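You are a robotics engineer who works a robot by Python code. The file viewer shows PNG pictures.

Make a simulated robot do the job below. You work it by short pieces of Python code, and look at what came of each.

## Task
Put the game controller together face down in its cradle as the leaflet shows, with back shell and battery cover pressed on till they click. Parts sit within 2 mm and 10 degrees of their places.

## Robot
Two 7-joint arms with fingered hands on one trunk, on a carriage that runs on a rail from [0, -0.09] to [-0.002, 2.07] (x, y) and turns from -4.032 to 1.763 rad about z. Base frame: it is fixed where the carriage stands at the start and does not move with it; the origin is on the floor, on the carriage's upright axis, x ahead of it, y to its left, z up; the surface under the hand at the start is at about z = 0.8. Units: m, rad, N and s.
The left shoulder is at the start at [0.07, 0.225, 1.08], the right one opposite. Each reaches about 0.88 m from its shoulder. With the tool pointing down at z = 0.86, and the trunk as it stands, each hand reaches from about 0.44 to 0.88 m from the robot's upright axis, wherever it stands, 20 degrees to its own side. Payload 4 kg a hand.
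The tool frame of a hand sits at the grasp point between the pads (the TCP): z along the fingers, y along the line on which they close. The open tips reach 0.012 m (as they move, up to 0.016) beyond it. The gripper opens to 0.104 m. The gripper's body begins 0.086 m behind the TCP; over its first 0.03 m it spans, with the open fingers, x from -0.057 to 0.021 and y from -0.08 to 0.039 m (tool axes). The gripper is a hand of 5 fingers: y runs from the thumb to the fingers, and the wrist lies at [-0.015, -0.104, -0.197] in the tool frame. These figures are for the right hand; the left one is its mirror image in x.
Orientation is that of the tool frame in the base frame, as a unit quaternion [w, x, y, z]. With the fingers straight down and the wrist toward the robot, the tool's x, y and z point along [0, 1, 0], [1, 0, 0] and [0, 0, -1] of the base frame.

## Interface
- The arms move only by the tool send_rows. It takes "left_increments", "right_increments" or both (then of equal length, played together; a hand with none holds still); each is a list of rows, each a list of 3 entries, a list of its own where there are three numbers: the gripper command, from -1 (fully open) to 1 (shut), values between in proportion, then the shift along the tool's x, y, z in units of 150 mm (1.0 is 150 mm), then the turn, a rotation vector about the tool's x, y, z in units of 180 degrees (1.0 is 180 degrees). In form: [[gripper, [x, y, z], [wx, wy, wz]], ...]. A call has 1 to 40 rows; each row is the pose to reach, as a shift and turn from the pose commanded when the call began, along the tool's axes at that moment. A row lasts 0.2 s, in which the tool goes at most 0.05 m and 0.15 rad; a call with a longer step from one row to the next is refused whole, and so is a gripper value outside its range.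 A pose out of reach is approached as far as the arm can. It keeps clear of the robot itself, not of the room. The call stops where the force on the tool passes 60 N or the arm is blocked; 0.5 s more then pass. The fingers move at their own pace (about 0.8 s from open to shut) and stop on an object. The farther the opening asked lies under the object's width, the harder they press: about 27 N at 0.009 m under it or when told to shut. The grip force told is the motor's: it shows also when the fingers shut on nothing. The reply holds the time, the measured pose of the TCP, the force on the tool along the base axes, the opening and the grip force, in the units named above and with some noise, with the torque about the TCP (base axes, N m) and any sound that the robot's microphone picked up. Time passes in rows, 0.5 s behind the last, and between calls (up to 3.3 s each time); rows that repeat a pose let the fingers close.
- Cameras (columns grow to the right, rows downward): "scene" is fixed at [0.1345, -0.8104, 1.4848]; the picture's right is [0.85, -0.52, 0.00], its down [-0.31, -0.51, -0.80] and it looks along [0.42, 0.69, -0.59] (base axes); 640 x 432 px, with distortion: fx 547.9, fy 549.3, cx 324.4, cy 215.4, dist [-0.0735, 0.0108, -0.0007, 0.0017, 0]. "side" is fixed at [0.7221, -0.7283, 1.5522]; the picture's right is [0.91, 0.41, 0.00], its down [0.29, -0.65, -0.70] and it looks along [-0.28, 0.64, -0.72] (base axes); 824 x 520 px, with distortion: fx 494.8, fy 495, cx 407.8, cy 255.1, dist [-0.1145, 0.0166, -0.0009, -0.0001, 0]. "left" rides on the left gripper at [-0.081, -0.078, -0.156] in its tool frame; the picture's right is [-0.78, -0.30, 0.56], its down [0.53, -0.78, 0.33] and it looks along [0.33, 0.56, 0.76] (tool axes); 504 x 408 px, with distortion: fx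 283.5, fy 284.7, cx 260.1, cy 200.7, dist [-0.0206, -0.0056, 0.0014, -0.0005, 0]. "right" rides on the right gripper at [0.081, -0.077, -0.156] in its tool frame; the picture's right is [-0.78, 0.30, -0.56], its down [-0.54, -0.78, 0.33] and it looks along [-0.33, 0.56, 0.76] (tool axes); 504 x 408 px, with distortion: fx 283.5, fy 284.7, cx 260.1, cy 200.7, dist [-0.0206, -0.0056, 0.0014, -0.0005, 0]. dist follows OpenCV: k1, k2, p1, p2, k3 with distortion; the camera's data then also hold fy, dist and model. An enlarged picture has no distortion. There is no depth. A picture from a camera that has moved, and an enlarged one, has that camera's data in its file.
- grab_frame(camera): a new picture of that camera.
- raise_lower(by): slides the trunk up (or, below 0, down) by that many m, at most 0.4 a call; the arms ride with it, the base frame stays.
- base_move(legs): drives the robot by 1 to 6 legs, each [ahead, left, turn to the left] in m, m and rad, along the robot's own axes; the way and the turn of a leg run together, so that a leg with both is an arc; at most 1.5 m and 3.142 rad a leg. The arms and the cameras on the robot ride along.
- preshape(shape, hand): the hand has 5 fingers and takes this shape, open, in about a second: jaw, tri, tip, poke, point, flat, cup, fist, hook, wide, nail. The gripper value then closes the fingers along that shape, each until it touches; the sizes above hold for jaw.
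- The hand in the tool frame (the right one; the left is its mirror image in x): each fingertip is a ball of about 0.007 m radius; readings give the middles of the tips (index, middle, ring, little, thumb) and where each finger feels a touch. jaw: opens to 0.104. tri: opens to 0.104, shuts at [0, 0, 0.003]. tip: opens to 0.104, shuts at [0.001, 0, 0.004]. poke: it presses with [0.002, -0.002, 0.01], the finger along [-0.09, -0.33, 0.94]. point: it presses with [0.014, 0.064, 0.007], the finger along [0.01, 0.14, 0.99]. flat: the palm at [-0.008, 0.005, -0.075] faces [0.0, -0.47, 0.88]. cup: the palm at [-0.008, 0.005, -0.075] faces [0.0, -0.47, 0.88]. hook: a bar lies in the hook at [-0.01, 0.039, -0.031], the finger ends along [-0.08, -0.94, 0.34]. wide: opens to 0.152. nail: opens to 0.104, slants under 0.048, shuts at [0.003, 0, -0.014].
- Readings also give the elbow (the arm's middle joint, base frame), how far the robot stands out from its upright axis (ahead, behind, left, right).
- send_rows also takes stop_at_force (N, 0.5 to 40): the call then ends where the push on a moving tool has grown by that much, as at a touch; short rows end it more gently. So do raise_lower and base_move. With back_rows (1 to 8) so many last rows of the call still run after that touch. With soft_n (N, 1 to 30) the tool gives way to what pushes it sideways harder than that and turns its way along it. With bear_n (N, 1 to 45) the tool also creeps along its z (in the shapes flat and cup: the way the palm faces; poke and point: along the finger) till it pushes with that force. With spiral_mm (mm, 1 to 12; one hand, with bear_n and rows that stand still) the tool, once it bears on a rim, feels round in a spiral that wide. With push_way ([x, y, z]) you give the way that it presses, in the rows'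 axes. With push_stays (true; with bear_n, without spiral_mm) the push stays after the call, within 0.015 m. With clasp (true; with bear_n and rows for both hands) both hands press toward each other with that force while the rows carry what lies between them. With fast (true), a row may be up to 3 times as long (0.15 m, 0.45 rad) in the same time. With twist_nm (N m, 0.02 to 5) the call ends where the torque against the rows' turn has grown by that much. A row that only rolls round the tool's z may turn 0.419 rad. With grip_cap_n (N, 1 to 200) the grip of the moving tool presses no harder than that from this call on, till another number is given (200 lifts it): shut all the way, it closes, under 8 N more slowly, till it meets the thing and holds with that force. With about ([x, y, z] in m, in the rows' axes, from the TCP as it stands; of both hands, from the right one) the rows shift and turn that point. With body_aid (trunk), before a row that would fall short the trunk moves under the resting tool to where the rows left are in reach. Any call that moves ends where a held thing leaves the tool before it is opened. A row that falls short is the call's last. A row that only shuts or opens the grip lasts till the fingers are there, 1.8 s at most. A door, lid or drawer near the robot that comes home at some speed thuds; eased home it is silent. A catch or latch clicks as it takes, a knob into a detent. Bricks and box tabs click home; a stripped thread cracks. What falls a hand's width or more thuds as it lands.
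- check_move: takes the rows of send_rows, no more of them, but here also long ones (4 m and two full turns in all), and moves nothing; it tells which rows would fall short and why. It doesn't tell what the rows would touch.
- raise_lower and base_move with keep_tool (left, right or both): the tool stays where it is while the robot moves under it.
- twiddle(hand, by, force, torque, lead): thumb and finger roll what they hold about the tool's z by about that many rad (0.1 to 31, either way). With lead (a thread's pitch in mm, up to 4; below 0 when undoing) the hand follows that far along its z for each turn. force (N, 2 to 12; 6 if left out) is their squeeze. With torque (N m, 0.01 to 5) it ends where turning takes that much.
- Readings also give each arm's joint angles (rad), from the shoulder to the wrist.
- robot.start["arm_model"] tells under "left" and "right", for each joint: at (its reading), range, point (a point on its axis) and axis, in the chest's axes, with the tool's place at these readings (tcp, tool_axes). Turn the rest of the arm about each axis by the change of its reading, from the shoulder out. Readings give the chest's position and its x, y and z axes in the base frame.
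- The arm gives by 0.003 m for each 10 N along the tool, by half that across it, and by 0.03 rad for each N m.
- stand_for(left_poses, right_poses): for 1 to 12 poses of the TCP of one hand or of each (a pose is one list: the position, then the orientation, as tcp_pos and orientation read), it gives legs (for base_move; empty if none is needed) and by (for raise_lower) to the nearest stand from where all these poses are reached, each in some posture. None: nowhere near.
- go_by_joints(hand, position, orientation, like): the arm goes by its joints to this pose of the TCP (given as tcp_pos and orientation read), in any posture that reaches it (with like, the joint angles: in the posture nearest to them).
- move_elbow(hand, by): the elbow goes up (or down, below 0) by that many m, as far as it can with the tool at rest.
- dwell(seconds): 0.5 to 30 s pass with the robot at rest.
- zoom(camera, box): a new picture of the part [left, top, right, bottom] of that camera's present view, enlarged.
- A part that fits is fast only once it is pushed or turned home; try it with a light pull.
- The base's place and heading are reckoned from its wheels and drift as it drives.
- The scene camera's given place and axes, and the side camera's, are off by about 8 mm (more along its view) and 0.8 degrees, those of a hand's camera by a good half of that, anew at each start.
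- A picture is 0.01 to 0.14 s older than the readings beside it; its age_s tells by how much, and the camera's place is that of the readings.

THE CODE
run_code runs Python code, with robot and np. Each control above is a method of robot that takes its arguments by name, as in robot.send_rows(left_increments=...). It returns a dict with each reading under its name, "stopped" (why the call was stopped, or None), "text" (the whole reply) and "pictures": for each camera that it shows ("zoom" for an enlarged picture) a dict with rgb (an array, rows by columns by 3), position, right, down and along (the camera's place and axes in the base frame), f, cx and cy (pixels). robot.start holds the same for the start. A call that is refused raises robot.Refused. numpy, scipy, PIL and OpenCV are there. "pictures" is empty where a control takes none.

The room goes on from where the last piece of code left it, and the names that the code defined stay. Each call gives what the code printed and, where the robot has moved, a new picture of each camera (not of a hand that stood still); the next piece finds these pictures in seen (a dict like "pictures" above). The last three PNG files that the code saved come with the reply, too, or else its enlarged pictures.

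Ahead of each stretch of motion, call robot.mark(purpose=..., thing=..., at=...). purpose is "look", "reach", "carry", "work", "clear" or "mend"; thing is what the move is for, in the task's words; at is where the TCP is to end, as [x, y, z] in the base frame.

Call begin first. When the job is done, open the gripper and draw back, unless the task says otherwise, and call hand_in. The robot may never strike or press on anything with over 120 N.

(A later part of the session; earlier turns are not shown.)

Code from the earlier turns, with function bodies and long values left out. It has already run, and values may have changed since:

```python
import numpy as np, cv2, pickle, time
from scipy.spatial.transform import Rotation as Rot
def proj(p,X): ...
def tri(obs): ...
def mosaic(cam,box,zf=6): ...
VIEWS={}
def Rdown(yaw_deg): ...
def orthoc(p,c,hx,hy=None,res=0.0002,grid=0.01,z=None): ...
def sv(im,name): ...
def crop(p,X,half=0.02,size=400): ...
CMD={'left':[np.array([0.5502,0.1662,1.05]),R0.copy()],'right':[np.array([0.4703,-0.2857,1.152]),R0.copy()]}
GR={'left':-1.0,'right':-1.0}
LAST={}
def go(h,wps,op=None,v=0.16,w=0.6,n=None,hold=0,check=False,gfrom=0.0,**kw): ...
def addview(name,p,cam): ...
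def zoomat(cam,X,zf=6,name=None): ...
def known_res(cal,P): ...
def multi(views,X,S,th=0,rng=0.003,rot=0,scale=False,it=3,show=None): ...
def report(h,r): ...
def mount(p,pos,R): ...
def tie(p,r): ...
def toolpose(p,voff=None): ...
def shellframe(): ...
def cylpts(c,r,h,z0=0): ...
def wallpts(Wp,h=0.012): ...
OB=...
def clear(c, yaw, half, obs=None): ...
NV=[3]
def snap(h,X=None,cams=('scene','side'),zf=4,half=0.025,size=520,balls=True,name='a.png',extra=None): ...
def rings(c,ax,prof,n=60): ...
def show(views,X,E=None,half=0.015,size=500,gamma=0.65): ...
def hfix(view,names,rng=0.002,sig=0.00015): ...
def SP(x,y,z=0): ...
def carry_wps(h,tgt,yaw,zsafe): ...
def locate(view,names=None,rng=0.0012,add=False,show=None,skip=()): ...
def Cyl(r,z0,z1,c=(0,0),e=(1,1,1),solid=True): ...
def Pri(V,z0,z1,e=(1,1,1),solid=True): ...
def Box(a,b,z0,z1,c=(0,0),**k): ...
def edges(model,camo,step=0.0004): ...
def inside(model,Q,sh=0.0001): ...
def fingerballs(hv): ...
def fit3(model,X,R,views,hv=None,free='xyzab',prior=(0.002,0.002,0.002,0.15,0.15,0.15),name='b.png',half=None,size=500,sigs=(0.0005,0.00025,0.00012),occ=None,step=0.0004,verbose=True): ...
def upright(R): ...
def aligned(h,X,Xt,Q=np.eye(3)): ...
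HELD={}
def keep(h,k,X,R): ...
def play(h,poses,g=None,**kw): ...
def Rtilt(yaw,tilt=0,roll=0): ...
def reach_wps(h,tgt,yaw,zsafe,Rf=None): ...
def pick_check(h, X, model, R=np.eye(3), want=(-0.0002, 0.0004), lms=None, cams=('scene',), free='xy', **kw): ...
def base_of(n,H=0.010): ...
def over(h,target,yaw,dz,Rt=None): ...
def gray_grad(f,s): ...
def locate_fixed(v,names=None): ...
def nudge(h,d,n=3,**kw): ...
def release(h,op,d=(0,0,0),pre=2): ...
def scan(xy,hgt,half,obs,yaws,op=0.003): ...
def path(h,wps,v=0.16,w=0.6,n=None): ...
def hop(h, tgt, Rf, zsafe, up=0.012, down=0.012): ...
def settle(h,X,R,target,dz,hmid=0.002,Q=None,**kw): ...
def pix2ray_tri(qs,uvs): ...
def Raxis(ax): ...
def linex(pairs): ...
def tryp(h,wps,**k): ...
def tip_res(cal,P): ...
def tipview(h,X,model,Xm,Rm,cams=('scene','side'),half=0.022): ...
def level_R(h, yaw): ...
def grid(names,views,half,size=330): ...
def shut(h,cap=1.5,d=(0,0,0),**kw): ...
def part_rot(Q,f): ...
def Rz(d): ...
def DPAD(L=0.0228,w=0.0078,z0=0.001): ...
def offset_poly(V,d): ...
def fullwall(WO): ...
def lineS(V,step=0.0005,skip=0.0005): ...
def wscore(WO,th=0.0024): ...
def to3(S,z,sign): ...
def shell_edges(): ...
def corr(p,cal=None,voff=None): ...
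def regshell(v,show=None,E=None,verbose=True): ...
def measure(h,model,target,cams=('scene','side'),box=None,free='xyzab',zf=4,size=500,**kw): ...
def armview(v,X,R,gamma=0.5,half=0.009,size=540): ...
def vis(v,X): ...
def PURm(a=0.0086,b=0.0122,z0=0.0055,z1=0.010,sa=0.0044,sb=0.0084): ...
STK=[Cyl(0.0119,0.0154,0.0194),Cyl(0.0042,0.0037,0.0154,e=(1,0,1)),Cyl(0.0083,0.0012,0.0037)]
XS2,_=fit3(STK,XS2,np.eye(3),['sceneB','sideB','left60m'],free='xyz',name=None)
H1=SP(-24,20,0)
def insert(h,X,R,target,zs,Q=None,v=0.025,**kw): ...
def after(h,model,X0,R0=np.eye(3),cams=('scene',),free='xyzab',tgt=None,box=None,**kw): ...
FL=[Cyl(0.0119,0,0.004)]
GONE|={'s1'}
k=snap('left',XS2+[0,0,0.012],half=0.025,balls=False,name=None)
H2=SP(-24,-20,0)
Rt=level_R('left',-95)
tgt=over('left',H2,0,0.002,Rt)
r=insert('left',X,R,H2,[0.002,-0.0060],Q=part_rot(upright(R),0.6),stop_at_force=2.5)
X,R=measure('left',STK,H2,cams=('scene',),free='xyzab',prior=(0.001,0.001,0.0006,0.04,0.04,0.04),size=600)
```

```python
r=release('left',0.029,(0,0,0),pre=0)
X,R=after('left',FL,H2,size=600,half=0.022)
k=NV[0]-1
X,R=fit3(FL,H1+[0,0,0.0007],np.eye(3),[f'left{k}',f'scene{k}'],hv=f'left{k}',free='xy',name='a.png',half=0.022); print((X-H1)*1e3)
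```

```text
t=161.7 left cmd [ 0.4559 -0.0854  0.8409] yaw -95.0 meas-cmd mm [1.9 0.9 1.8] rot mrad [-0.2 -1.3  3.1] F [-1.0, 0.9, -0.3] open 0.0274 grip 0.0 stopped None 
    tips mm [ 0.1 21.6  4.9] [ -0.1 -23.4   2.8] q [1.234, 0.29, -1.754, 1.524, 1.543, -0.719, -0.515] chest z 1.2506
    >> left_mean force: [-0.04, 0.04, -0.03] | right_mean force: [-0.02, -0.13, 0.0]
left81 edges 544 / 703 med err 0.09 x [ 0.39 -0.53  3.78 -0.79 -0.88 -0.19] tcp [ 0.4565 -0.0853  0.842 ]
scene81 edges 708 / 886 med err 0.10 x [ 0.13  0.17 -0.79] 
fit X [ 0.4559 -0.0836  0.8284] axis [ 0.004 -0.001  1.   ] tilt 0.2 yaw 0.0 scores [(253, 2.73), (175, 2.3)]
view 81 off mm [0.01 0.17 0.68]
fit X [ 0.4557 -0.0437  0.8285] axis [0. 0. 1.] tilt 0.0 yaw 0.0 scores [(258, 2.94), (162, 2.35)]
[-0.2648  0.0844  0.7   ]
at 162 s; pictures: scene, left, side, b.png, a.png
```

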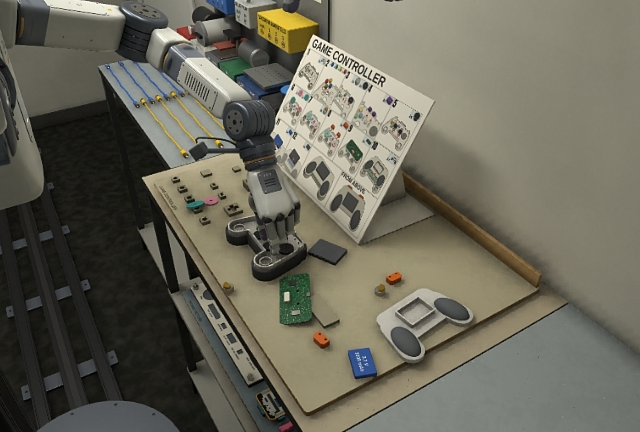

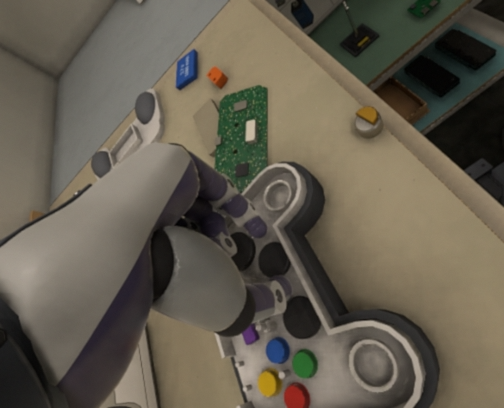

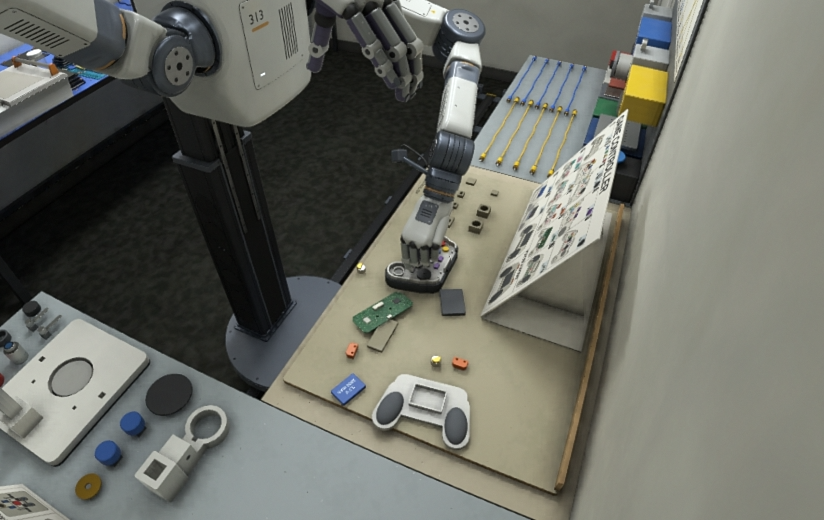

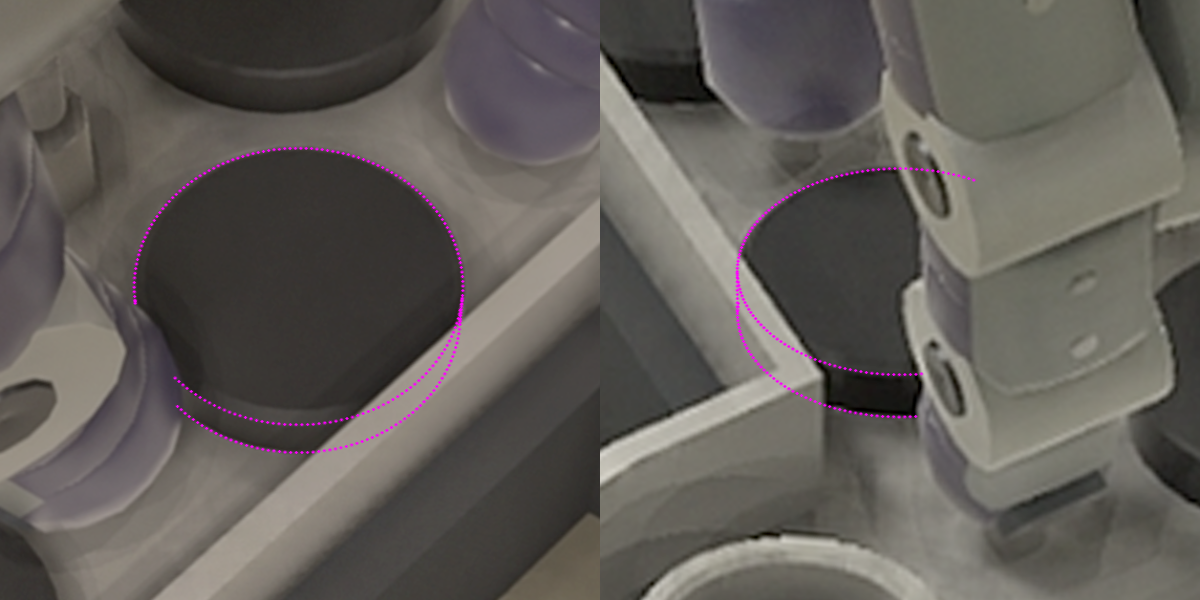

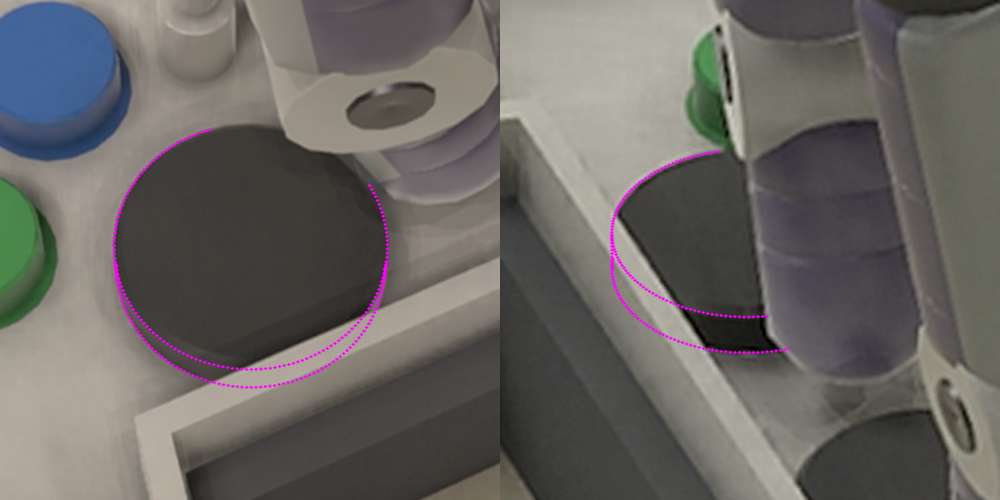

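```python
GONE|={'s2'}; OB['s2']=cylpts((-0.024,-0.020),0.012,0.0047)
Xt=np.array([0.39,0.136,0.822])
print([(v,round(vis(v,Xt)[1],1)) for v in VIEWS if vis(v,Xt)[0] and v.startswith('left')])
a=show(['sceneT','sideT'],[0.405,0.137,0.815],half=0.045,size=750); b=show(['left72m','left1'],[0.405,0.137,0.815],half=0.045,size=750)
sv(np.vstack([a,b]),'a.png')
```

```text
[('left1', np.float64(3.4)), ('left21m', np.float64(7.1)), ('left72m', np.float64(6.5))]
at 162 s; pictures: a.png
```

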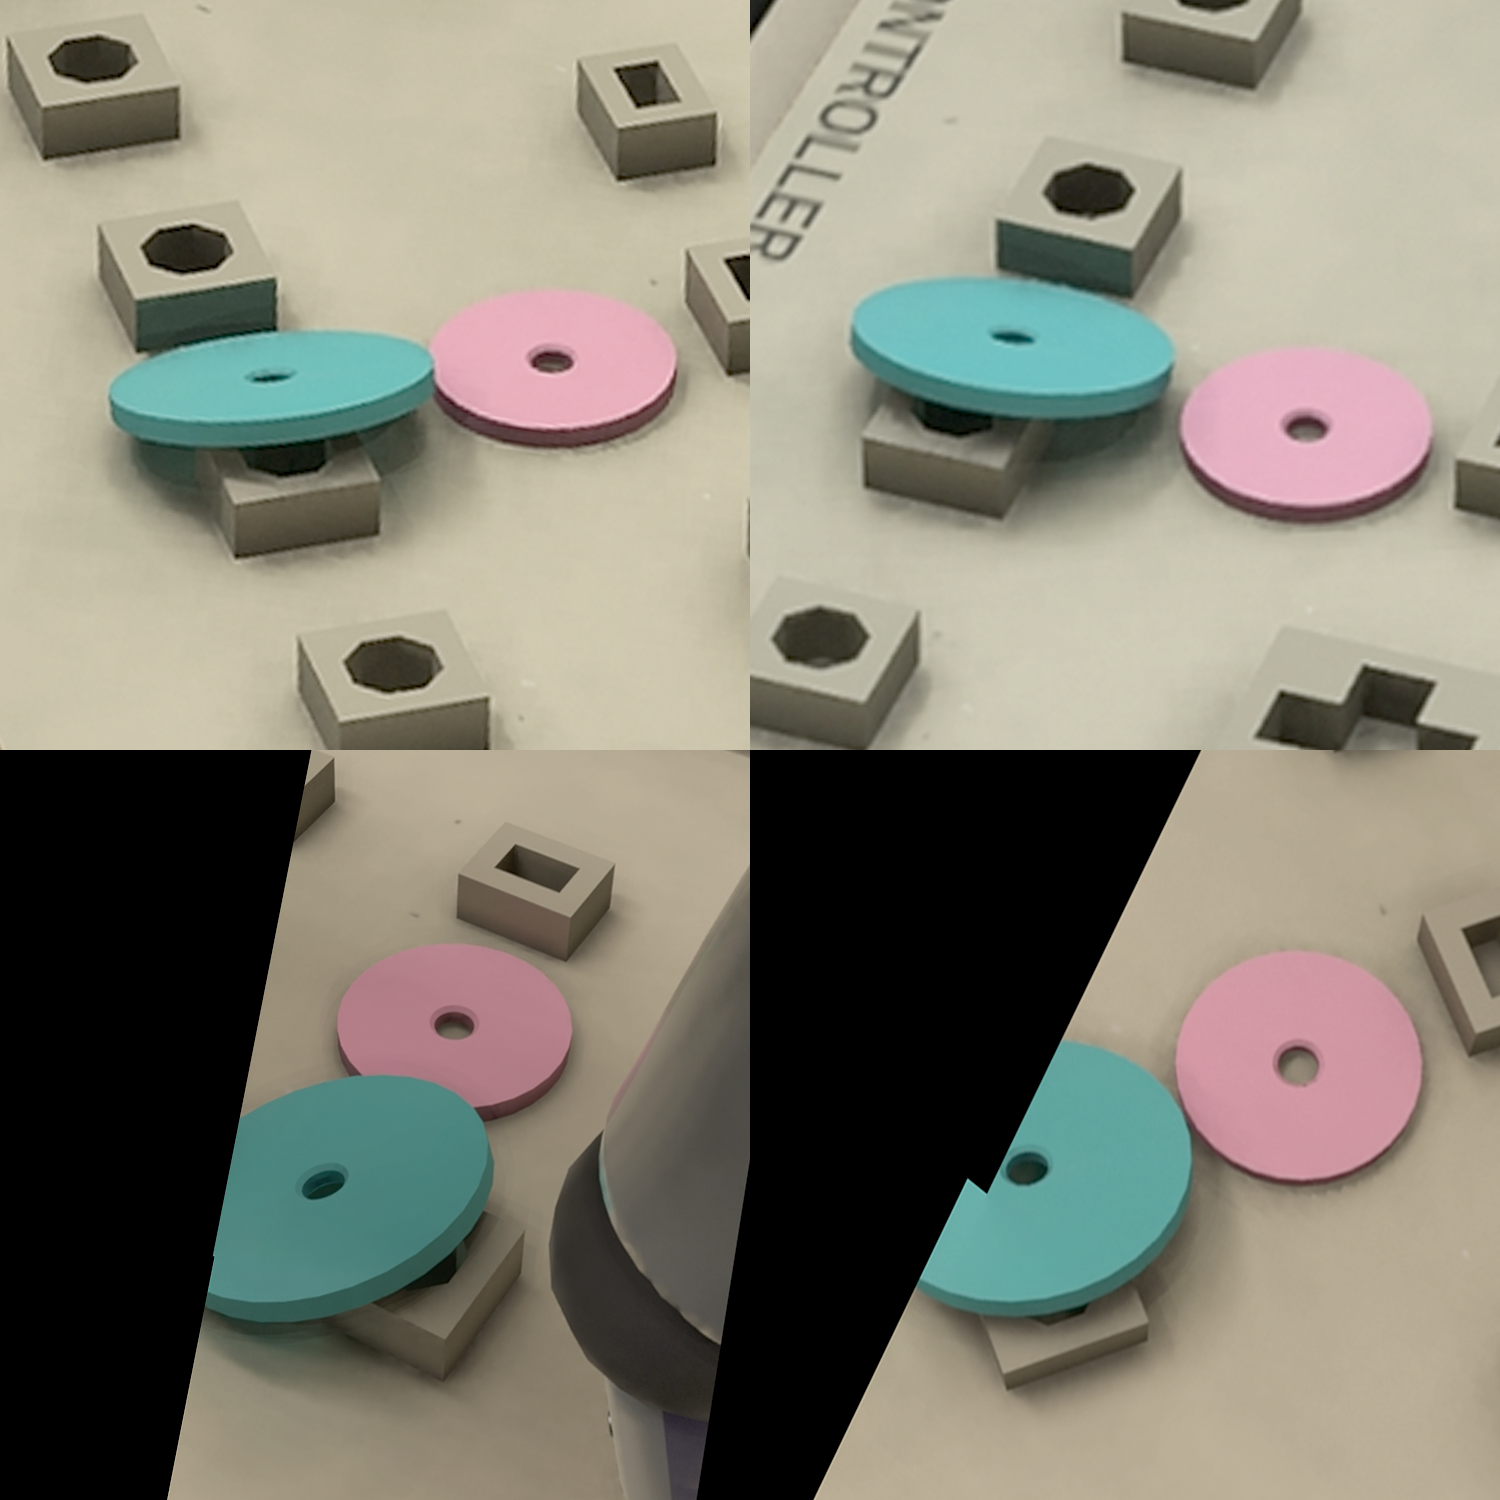

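```python
def PAD(r,t,rh=0.0026): return [Cyl(r,0,t),Cyl(rh,t,t,e=(1,0,0),solid=False)]
Rx=lambda a: Rot.from_euler('x',a,degrees=True).as_matrix()
Ry=lambda a: Rot.from_euler('y',a,degrees=True).as_matrix()
for rr,tt in [(0.0195,0.003),(0.019,0.003),(0.0193,0.0026)]:
    Xt,Rtl=fit3(PAD(rr,tt),[0.3905,0.1365,0.8165],Rx(-19),['sceneT','sideT','left21m','left72m'],free='xyzab',size=450,name='a.png',sigs=(0.001,0.0005,0.00025,0.00012))
for rr,tt in [(0.015,0.003),(0.0147,0.0026),(0.0147,0.003)]:
    Xk,Rk=fit3(PAD(rr,tt),[0.4277,0.1384,0.8096],np.eye(3),['sceneT','sideT','left21m','left1'],free='xyz',size=450,name='b.png')
```

```text
fit X [0.3915 0.1341 0.8161] axis [0.001 0.331 0.944] tilt 19.3 yaw -0.0 scores [(521, 2.83), (521, 2.48), (488, 3.51), (512, 1.34)]
fit X [0.3912 0.1345 0.8157] axis [0.006 0.324 0.946] tilt 18.9 yaw 0.0 scores [(509, 2.74), (509, 2.39), (477, 1.83), (500, 1.81)]
fit X [0.3914 0.1341 0.8164] axis [-0.005  0.32   0.947] tilt 18.7 yaw -0.0 scores [(515, 2.49), (514, 2.33), (484, 3.27), (505, 1.32)]
fit X [0.4277 0.1384 0.8093] axis [0. 0. 1.] tilt 0.0 yaw 0.0 scores [(414, 3.01), (413, 2.77), (398, 3.47), (407, 2.89)]
fit X [0.4276 0.1381 0.8096] axis [0. 0. 1.] tilt 0.0 yaw 0.0 scores [(404, 3.08), (404, 2.9), (391, 2.25), (400, 2.75)]
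fit X [0.4277 0.1381 0.8093] axis [0. 0. 1.] tilt 0.0 yaw 0.0 scores [(406, 3.07), (406, 2.82), (392, 2.18), (400, 2.76)]
at 162 s; pictures: a.png, b.png
```

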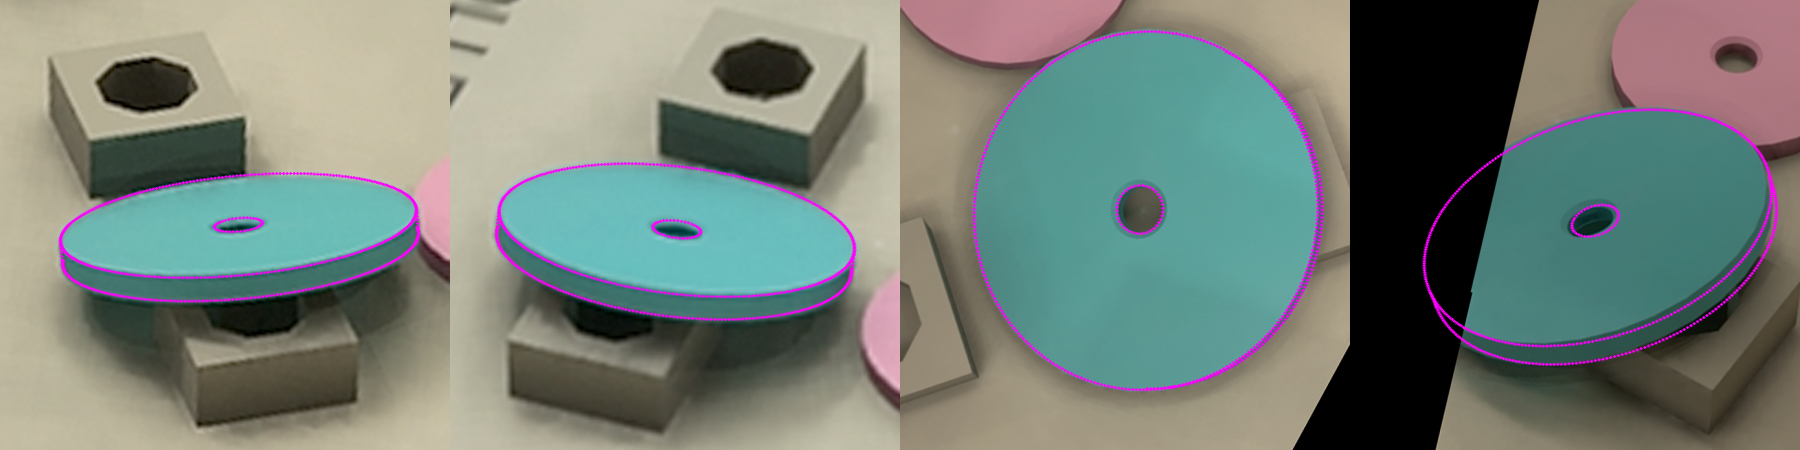

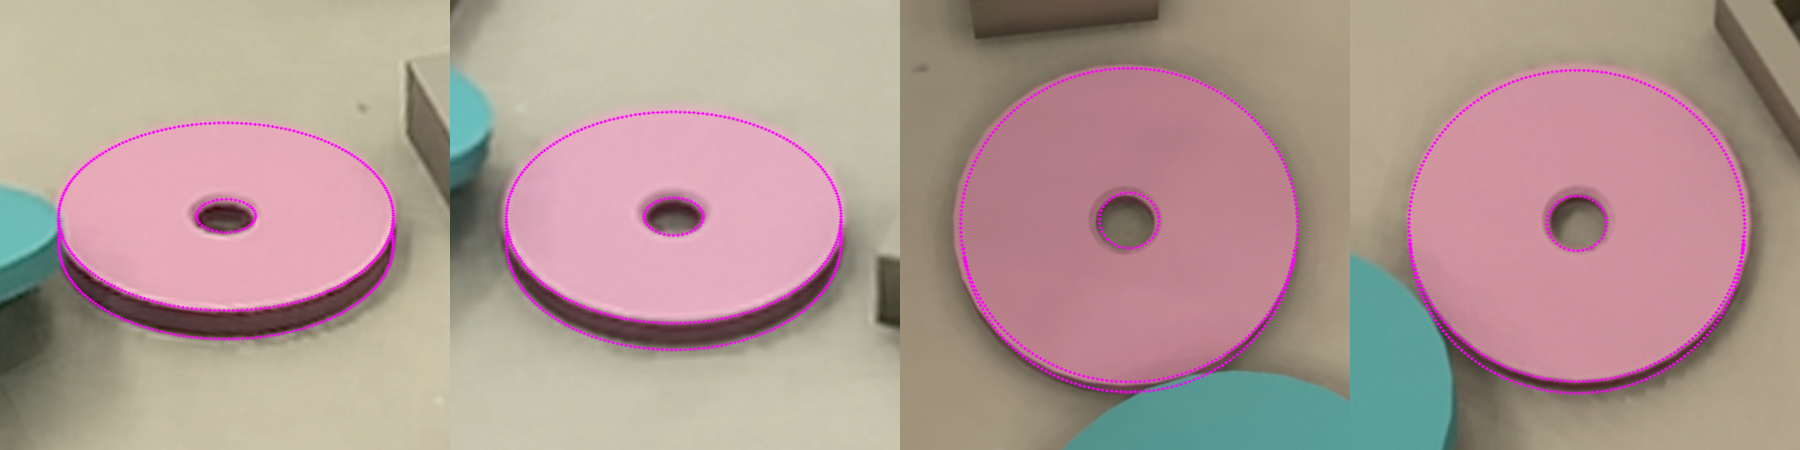

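```python
TEAL=PAD(0.0195,0.003); PINK=PAD(0.015,0.003)
Xt,Rtl=fit3(TEAL,[0.3915,0.1341,0.8161],Rx(-19.3),['sceneT','sideT','left21m'],free='xyzab',name=None)
Xk,Rk=fit3(PINK,[0.4277,0.1384,0.8094],np.eye(3),['sceneT','sideT','left21m','left1'],free='xyz',name=None)
p0,Rc=CMD['left']
robot.mark(purpose='reach',thing='pink rubber pad',at=[float(Xk[0]),float(Xk[1]),0.815])
r=go('left',[(p0+[0,0,0.016],Rc,0.3),(p0+[-0.004,0.02,0.036],Rdown(-93),0.3)],check=True)
r=robot.preshape(shape='nail',hand='left'); GR['left']=-1.0; report('left',r)
tgt=np.array([Xk[0],Xk[1],0.8096+0.026])
r=go('left',[(np.array([0.437,0.07,0.874]),-90),(tgt+[0,-0.004,0.018],-90,0.3),(tgt,-90,0.5)],op=0.040,hold=2,check=True)
k=snap('left',Xk+[0,0,0.012],half=0.04,size=600)
```

```text
fit X [0.3915 0.1341 0.816 ] axis [-0.001  0.332  0.943] tilt 19.4 yaw 0.0 scores [(522, 2.87), (521, 2.47), (488, 3.53)]
fit X [0.4277 0.1384 0.8093] axis [0. 0. 1.] tilt 0.0 yaw 0.0 scores [(414, 3.01), (413, 2.77), (398, 3.48), (407, 2.88)]
t=163.0 left cmd [ 0.4519 -0.0654  0.8769] yaw -93.0 meas-cmd mm [0.  0.2 0.4] rot mrad [ 0.   0.  -1.6] F [-0.3, 0.6, -0.6] open 0.0273 grip 0.0 stopped None 
    tips mm [ 0.1 21.6  4.9] [ -0.1 -23.4   2.8] q [1.293, 0.384, -1.745, 1.653, 1.553, -0.716, -0.445] chest z 1.2507
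t=163.9 left cmd [ 0.4519 -0.0654  0.8769] yaw -93.0 meas-cmd mm [-0.1 -0.1  0.1] rot mrad [ 0.1  2.  -1.6] F [0.2, -0.5, 0.1] open 0.1018 grip 0.0 stopped None 
    tips mm [-0.9 57.3  3.3] [  0.6 -59.9   1.6] q [1.293, 0.382, -1.745, 1.651, 1.555, -0.717, -0.445] chest z 1.2507
t=166.7 left cmd [0.4277 0.1384 0.8356] yaw -90.0 meas-cmd mm [-0.3  0.1  0.7] rot mrad [-0.  2. -4.] F [-0.2, -0.1, -0.6] open 0.0411 grip 0.0 stopped None 
    tips mm [ -0.4  27.6 -13.8] [ -1.3 -28.3 -14.6] q [1.192, 0.916, -1.759, 1.841, 1.721, -0.675, -0.88] chest z 1.2492
    >> left_mean force: [0.3, 0.31, 0.02] | right_mean force: [0.06, 0.28, 0.45]
snap 82 tcp [0.4273 0.1382 0.8361]
at 167 s; pictures: scene, left, side, a.png
```

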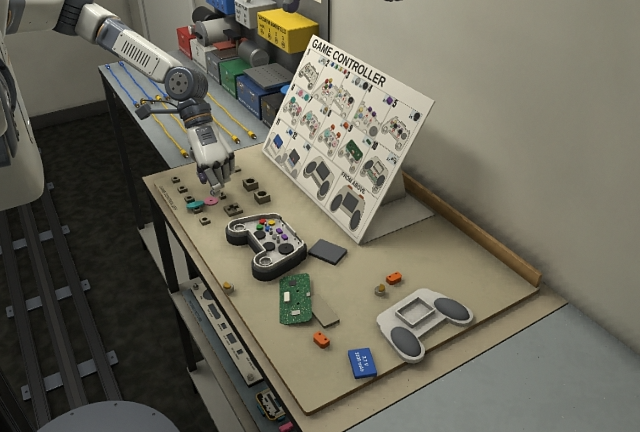

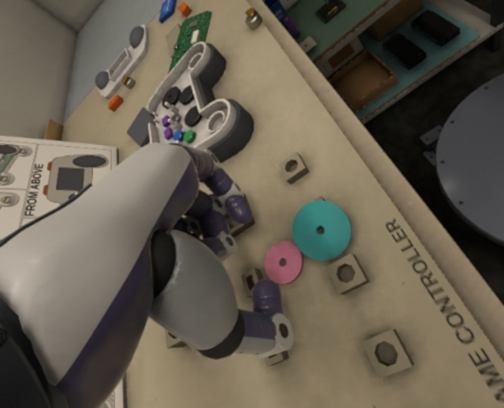

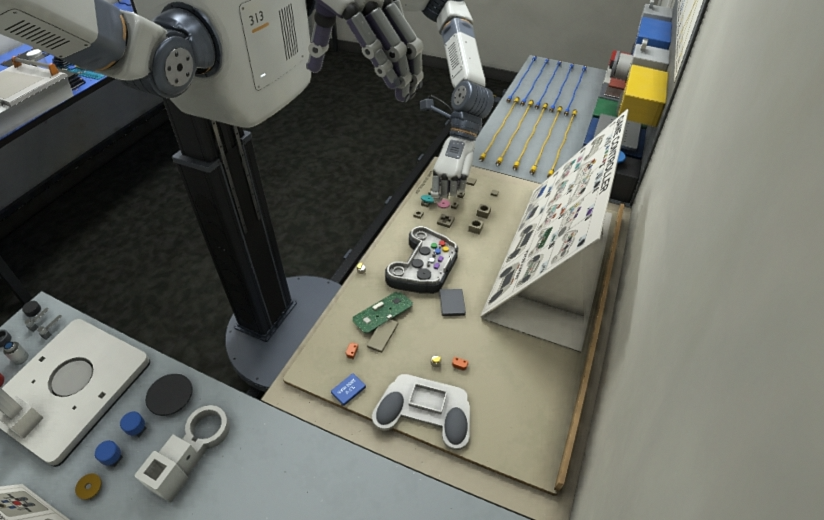

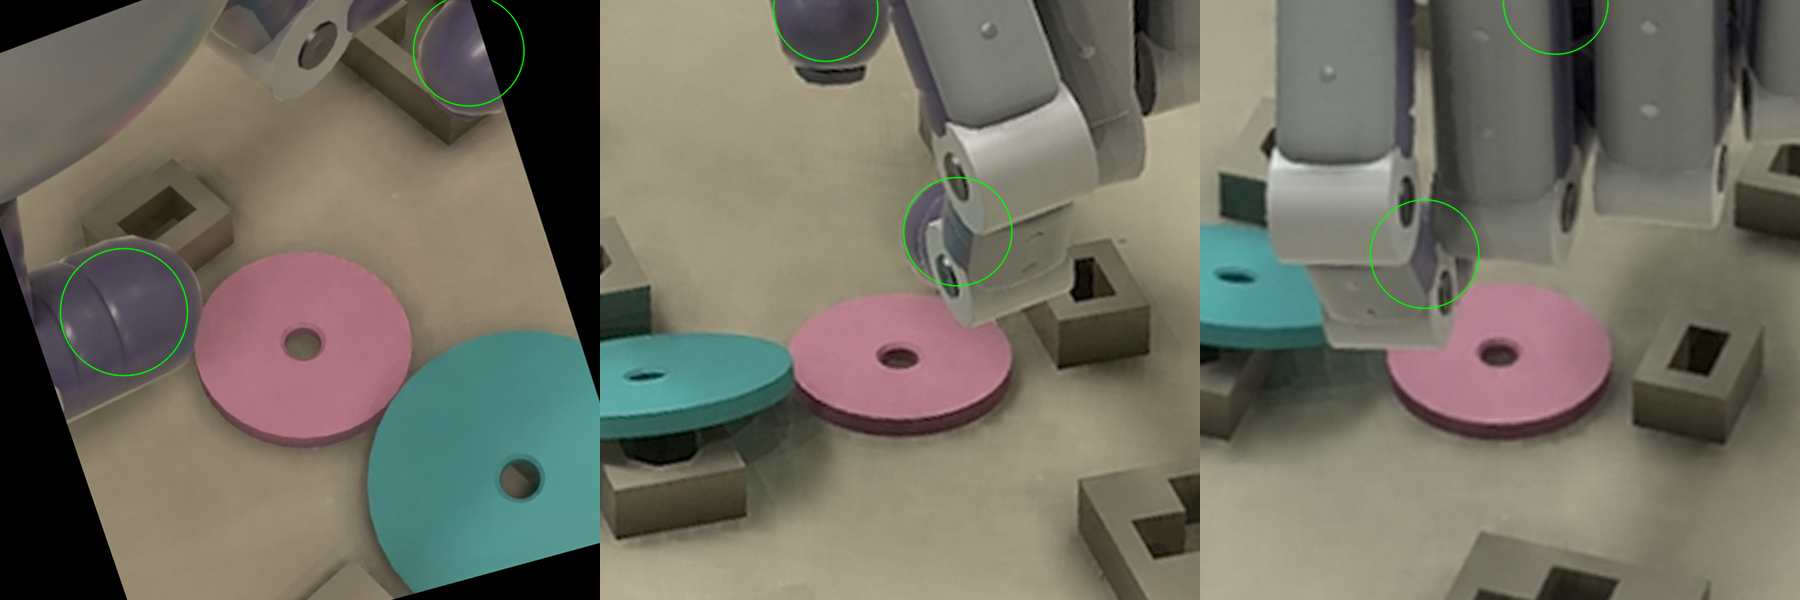

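```python
r=LAST['r']; print(np.array(r['left_fingertips'])*1e3)
p=addview('left82m',mosaic('left',[150,130,400,390],4),'left'); tie(p,r); locate('left82m',['pink','h3','h2','h5'])
t,Rt=toolpose(p)
for c in ['scene','side']: zoomat(c,t+[0,0,0.015],5,c+'82n')
ims=[]
for v in ['left82m','scene82n','side82n']:
    q=crop(VIEWS[v],t+[0,0,0.012],0.05,620); im=(255*(q['rgb']/255.)**0.7).astype(np.uint8)
    for y in (-0.03,-0.02,0.02,0.03):
        for z in (-0.014,-0.004):
            u,w=proj(q,t+Rt@[0,y,z])[0]; cv2.circle(im,(int(u),int(w)),2,(255,0,255) if z<-0.01 else (0,255,0),-1)
    ims.append(im)
sv(np.hstack(ims),'a.png')
Xh,_=fit3(PINK,Xk,np.eye(3),['left82m'],free='xy',name=None); print(Rt.T@(Xh-t)*1e3)
```

```text
[[ -0.4  27.6 -13.8]
 [  9.4  -3.8 -47.2]
 [ 24.4  -7.2 -54.9]
 [ 35.6  -8.5 -62.1]
 [ -1.3 -28.3 -14.6]]
left82m landmarks {'pink': 0.04, 'h3': 0.03, 'h2': 0.03} voff [ 0.04  0.01 -0.23  0.87 -0.26  0.1 ] tcp [0.4281 0.1379 0.8362]
fit X [0.4277 0.1384 0.8093] axis [0. 0. 1.] tilt 0.0 yaw 0.0 scores [(405, 2.88)]
[-0.3813 -0.5302 26.8614]
at 167 s; pictures: a.png
```

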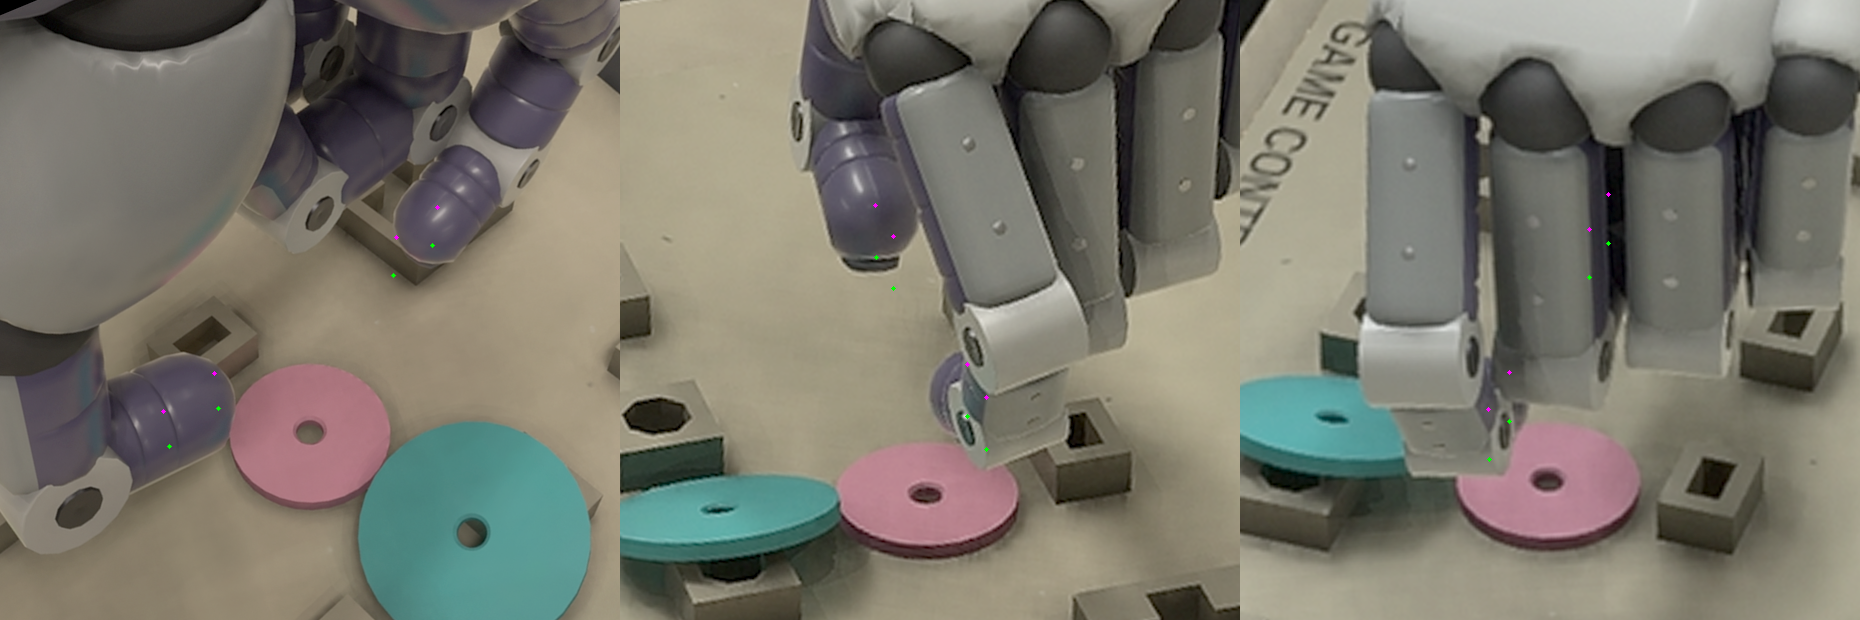

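```python
sv(np.hstack([orthoc(VIEWS[v],[0.43,0.135,0.8174],0.055,0.075,res=0.0002,grid=0.01) for v in ['left1','sideB']]),'a.png')
A=crop(VIEWS['scene82n'],t+[0,0,0.012],0.05,620); B=crop(VIEWS['side82n'],t+[0,0,0.012],0.05,620)
for nm,a,b in [('DIP outer right corner',(1066-620,436),(1500-1240,470)),('DIP outer left corner',(985-620,468),(1407-1240,472)),('mid PIP right',(1125-620,342),(1597-1240,406))]:
    X_,e=tri([(A,*a),(B,*b)]); print(nm,(Rt.T@(X_-t)*1e3).round(1),np.round(e,4))
```

```text
DIP outer right corner [  7.6  46.6 -16.1] [0.0003 0.0003]
DIP outer left corner [ -6.6  49.9 -14.8] [0.0001 0.0001]
mid PIP right [ 20.4  37.3 -25.2] [0.0002 0.0002]
at 167 s; pictures: a.png
```

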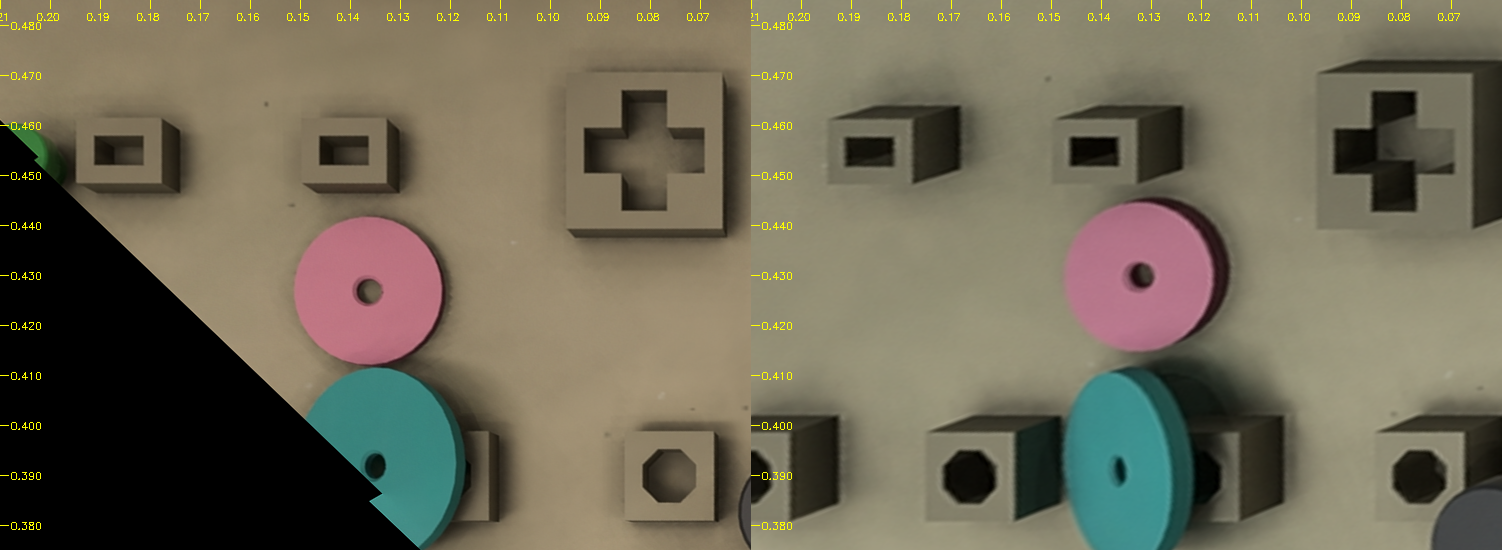

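```python
p0,Rc=CMD['left']
zs=[0.8290,0.8210,0.8140,0.8100,0.8080,0.8065,0.8050,0.8035,0.8020,0.8005]
r=play('left',[(np.array([p0[0],p0[1]+0.0002,z]),Rc) for z in zs],stop_at_force=2.0)
print(r['text'][:600])
k=snap('left',Xk+[0,0,0.006],half=0.04,size=600,balls=False,zf=3)
```

```text
t=169.7 left cmd [0.4277 0.1386 0.8038] yaw -90.0 meas-cmd mm [-0.9  0.5  0. ] rot mrad [-0.  2. -4.] F [0.2, -0.6, 1.7] open 0.0405 grip 0.1 stopped stopped in row 10 (left hand): the force on the tool changed by as much as was asked; the commanded pose now lies on the row's line, as far along as the tool got 
    tips mm [ -0.4  27.6 -13.8] [ -1.3 -28.3 -14.6] q [1.122, 0.885, -1.756, 1.772, 1.723, -0.637, -0.941] chest z 1.2492
    >> left_touch: [[-0.0048, 0.0228, -0.0062], -, -, -, -] | stopped in row 10 (left hand): the force on the tool changed by as much as was asked; the commanded pose now lies on the row's line, as far along as the tool got
time_s: 169.7
left_tcp_pos: [0.4268, 0.1391, 0.8038]
left_orientation: [0.0, 1.0, -0.002, -0.001]
left_ft_force: [0.2, -0.6, 1.7]
left_ft_torque: [-0.05, 0.05, -0.01]
left_opening: 0.0405
left_gripper_force: 0.1
left_shape: nail
left_fingertips: [[-0.0004, 0.0276, -0.0138], [0.0094, -0.0038, -0.0472], [0.0244, -0.0072, -0.0549], [0.0362, -0.0078, -0.0613], [-0.0013, -0.0283, -0.0146]]
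left_touch: [[-0.0048, 0.0228, -0.0062], -, -, -, -]
left_joint angles: [1.122, 0.885, -1.756, 1.772, 1.723, -0.637, -0.941]
left_elbow: [0.2754, 0.4734, 1.1469]
right_tcp_pos: [0.4699, -0.2864, 1.3219]
right_ori
snap 83 tcp [0.427  0.139  0.8036]
at 170 s; pictures: scene, left, side, a.png
```

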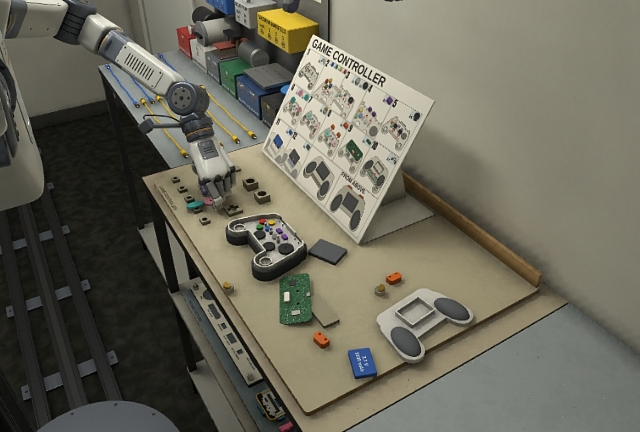

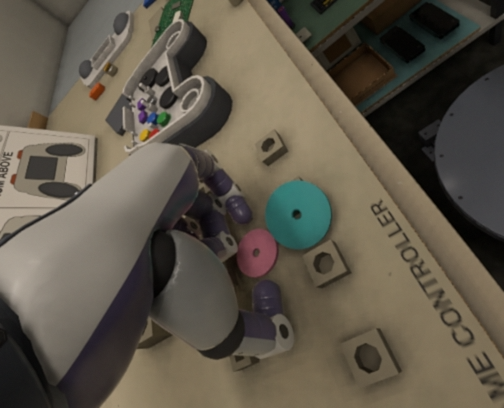

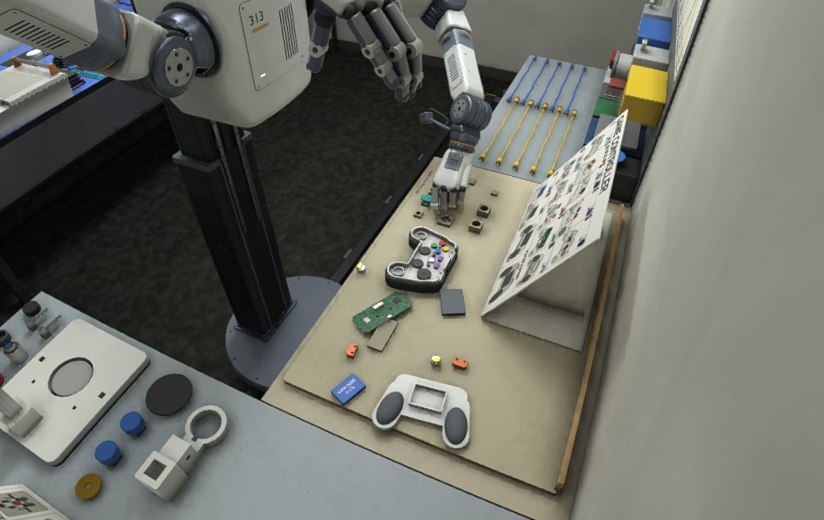

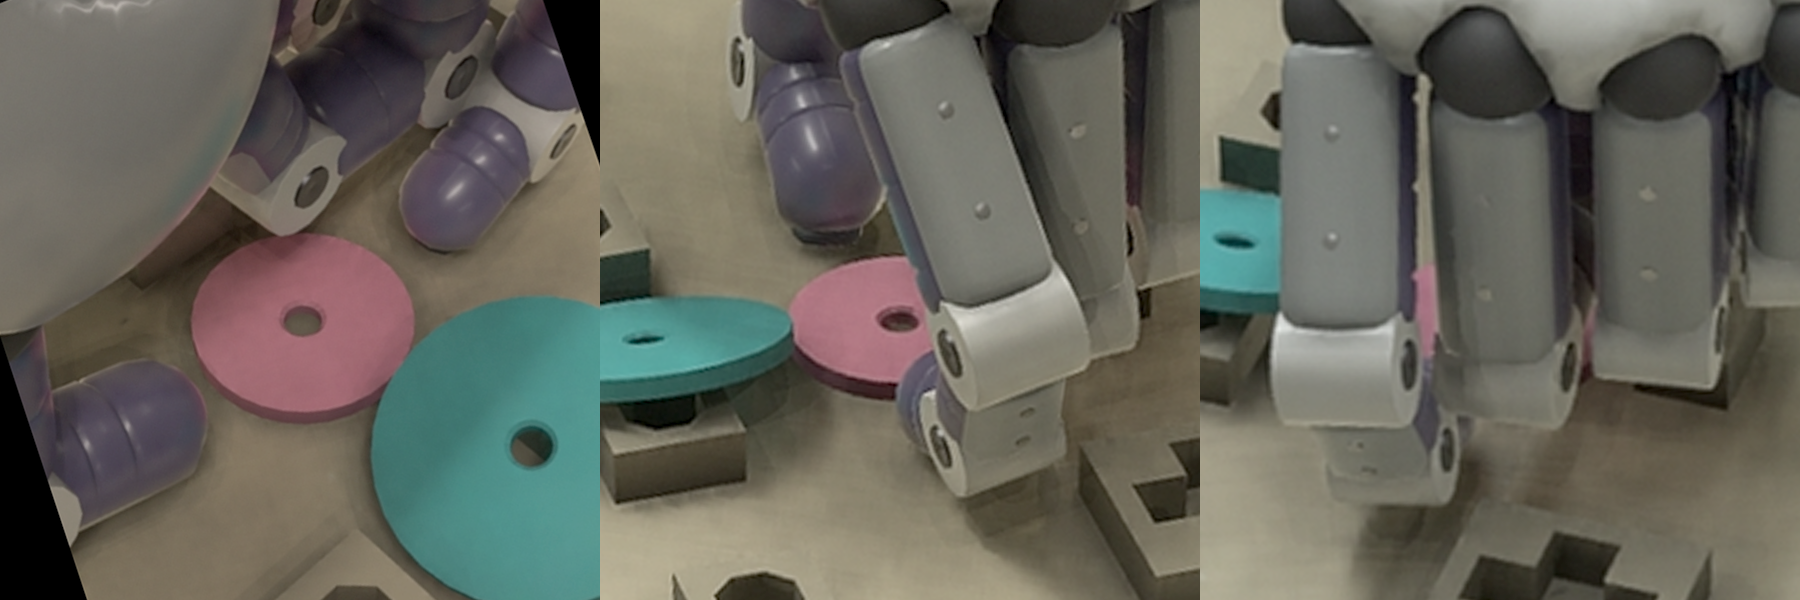

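```python
t,Rt=toolpose(VIEWS['left83']); Xh,_=fit3(PINK,Xk,np.eye(3),['left83'],free='xy',name=None); print(Rt.T@(Xh-t)*1e3)
p0,Rc=CMD['left']
r=play('left',[(p0,Rc)]*4,[GR['left'],GR['left'],1.0,1.0],grip_cap_n=5,bear_n=3)
k=snap('left',Xk+[0,0,0.006],half=0.03,size=600,balls=False,zf=3)
X,R=fit3(PINK,Xk+[0,0,0.0005],np.eye(3),[f'left{k}',f'scene{k}'],hv=f'left{k}',free='xyzab',size=600); keep('left',k,X,R); print(HELD['left'][0]*1e3)
```

```text
fit X [0.427  0.1386 0.8093] axis [0. 0. 1.] tilt 0.0 yaw 0.0 scores [(404, 2.65)]
[-0.0145  0.4086 -5.783 ]
t=171.9 left cmd [0.4276 0.1386 0.8028] yaw -90.0 meas-cmd mm [0. 0. 0.] rot mrad [-0.  2. -4.] F [0.0, 0.6, 4.3] open 0.0245 grip 4.6 stopped None 
    tips mm [ -2.9  18.8 -13.7] [ -1.9 -21.1 -14.9] q [1.122, 0.887, -1.758, 1.773, 1.719, -0.637, -0.941] chest z 1.2492
    >> left_mean force: [0.35, -0.38, 2.15] | left_touch: [[-0.0012, 0.0142, -0.0082], -, -, -, [0.0006, -0.015, -0.0064]] | right_mean force: [-0.09, 0.08, -0.21]
snap 84 tcp [0.4273 0.139  0.8028]
fit X [0.429  0.1402 0.8093] axis [0.001 0.    1.   ] tilt 0.0 yaw -0.0 scores [(285, 2.7), (212, 1.83)]
[ 1.7363 -1.126  -6.5503]
at 172 s; pictures: scene, left, side, a.png, b.png
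```

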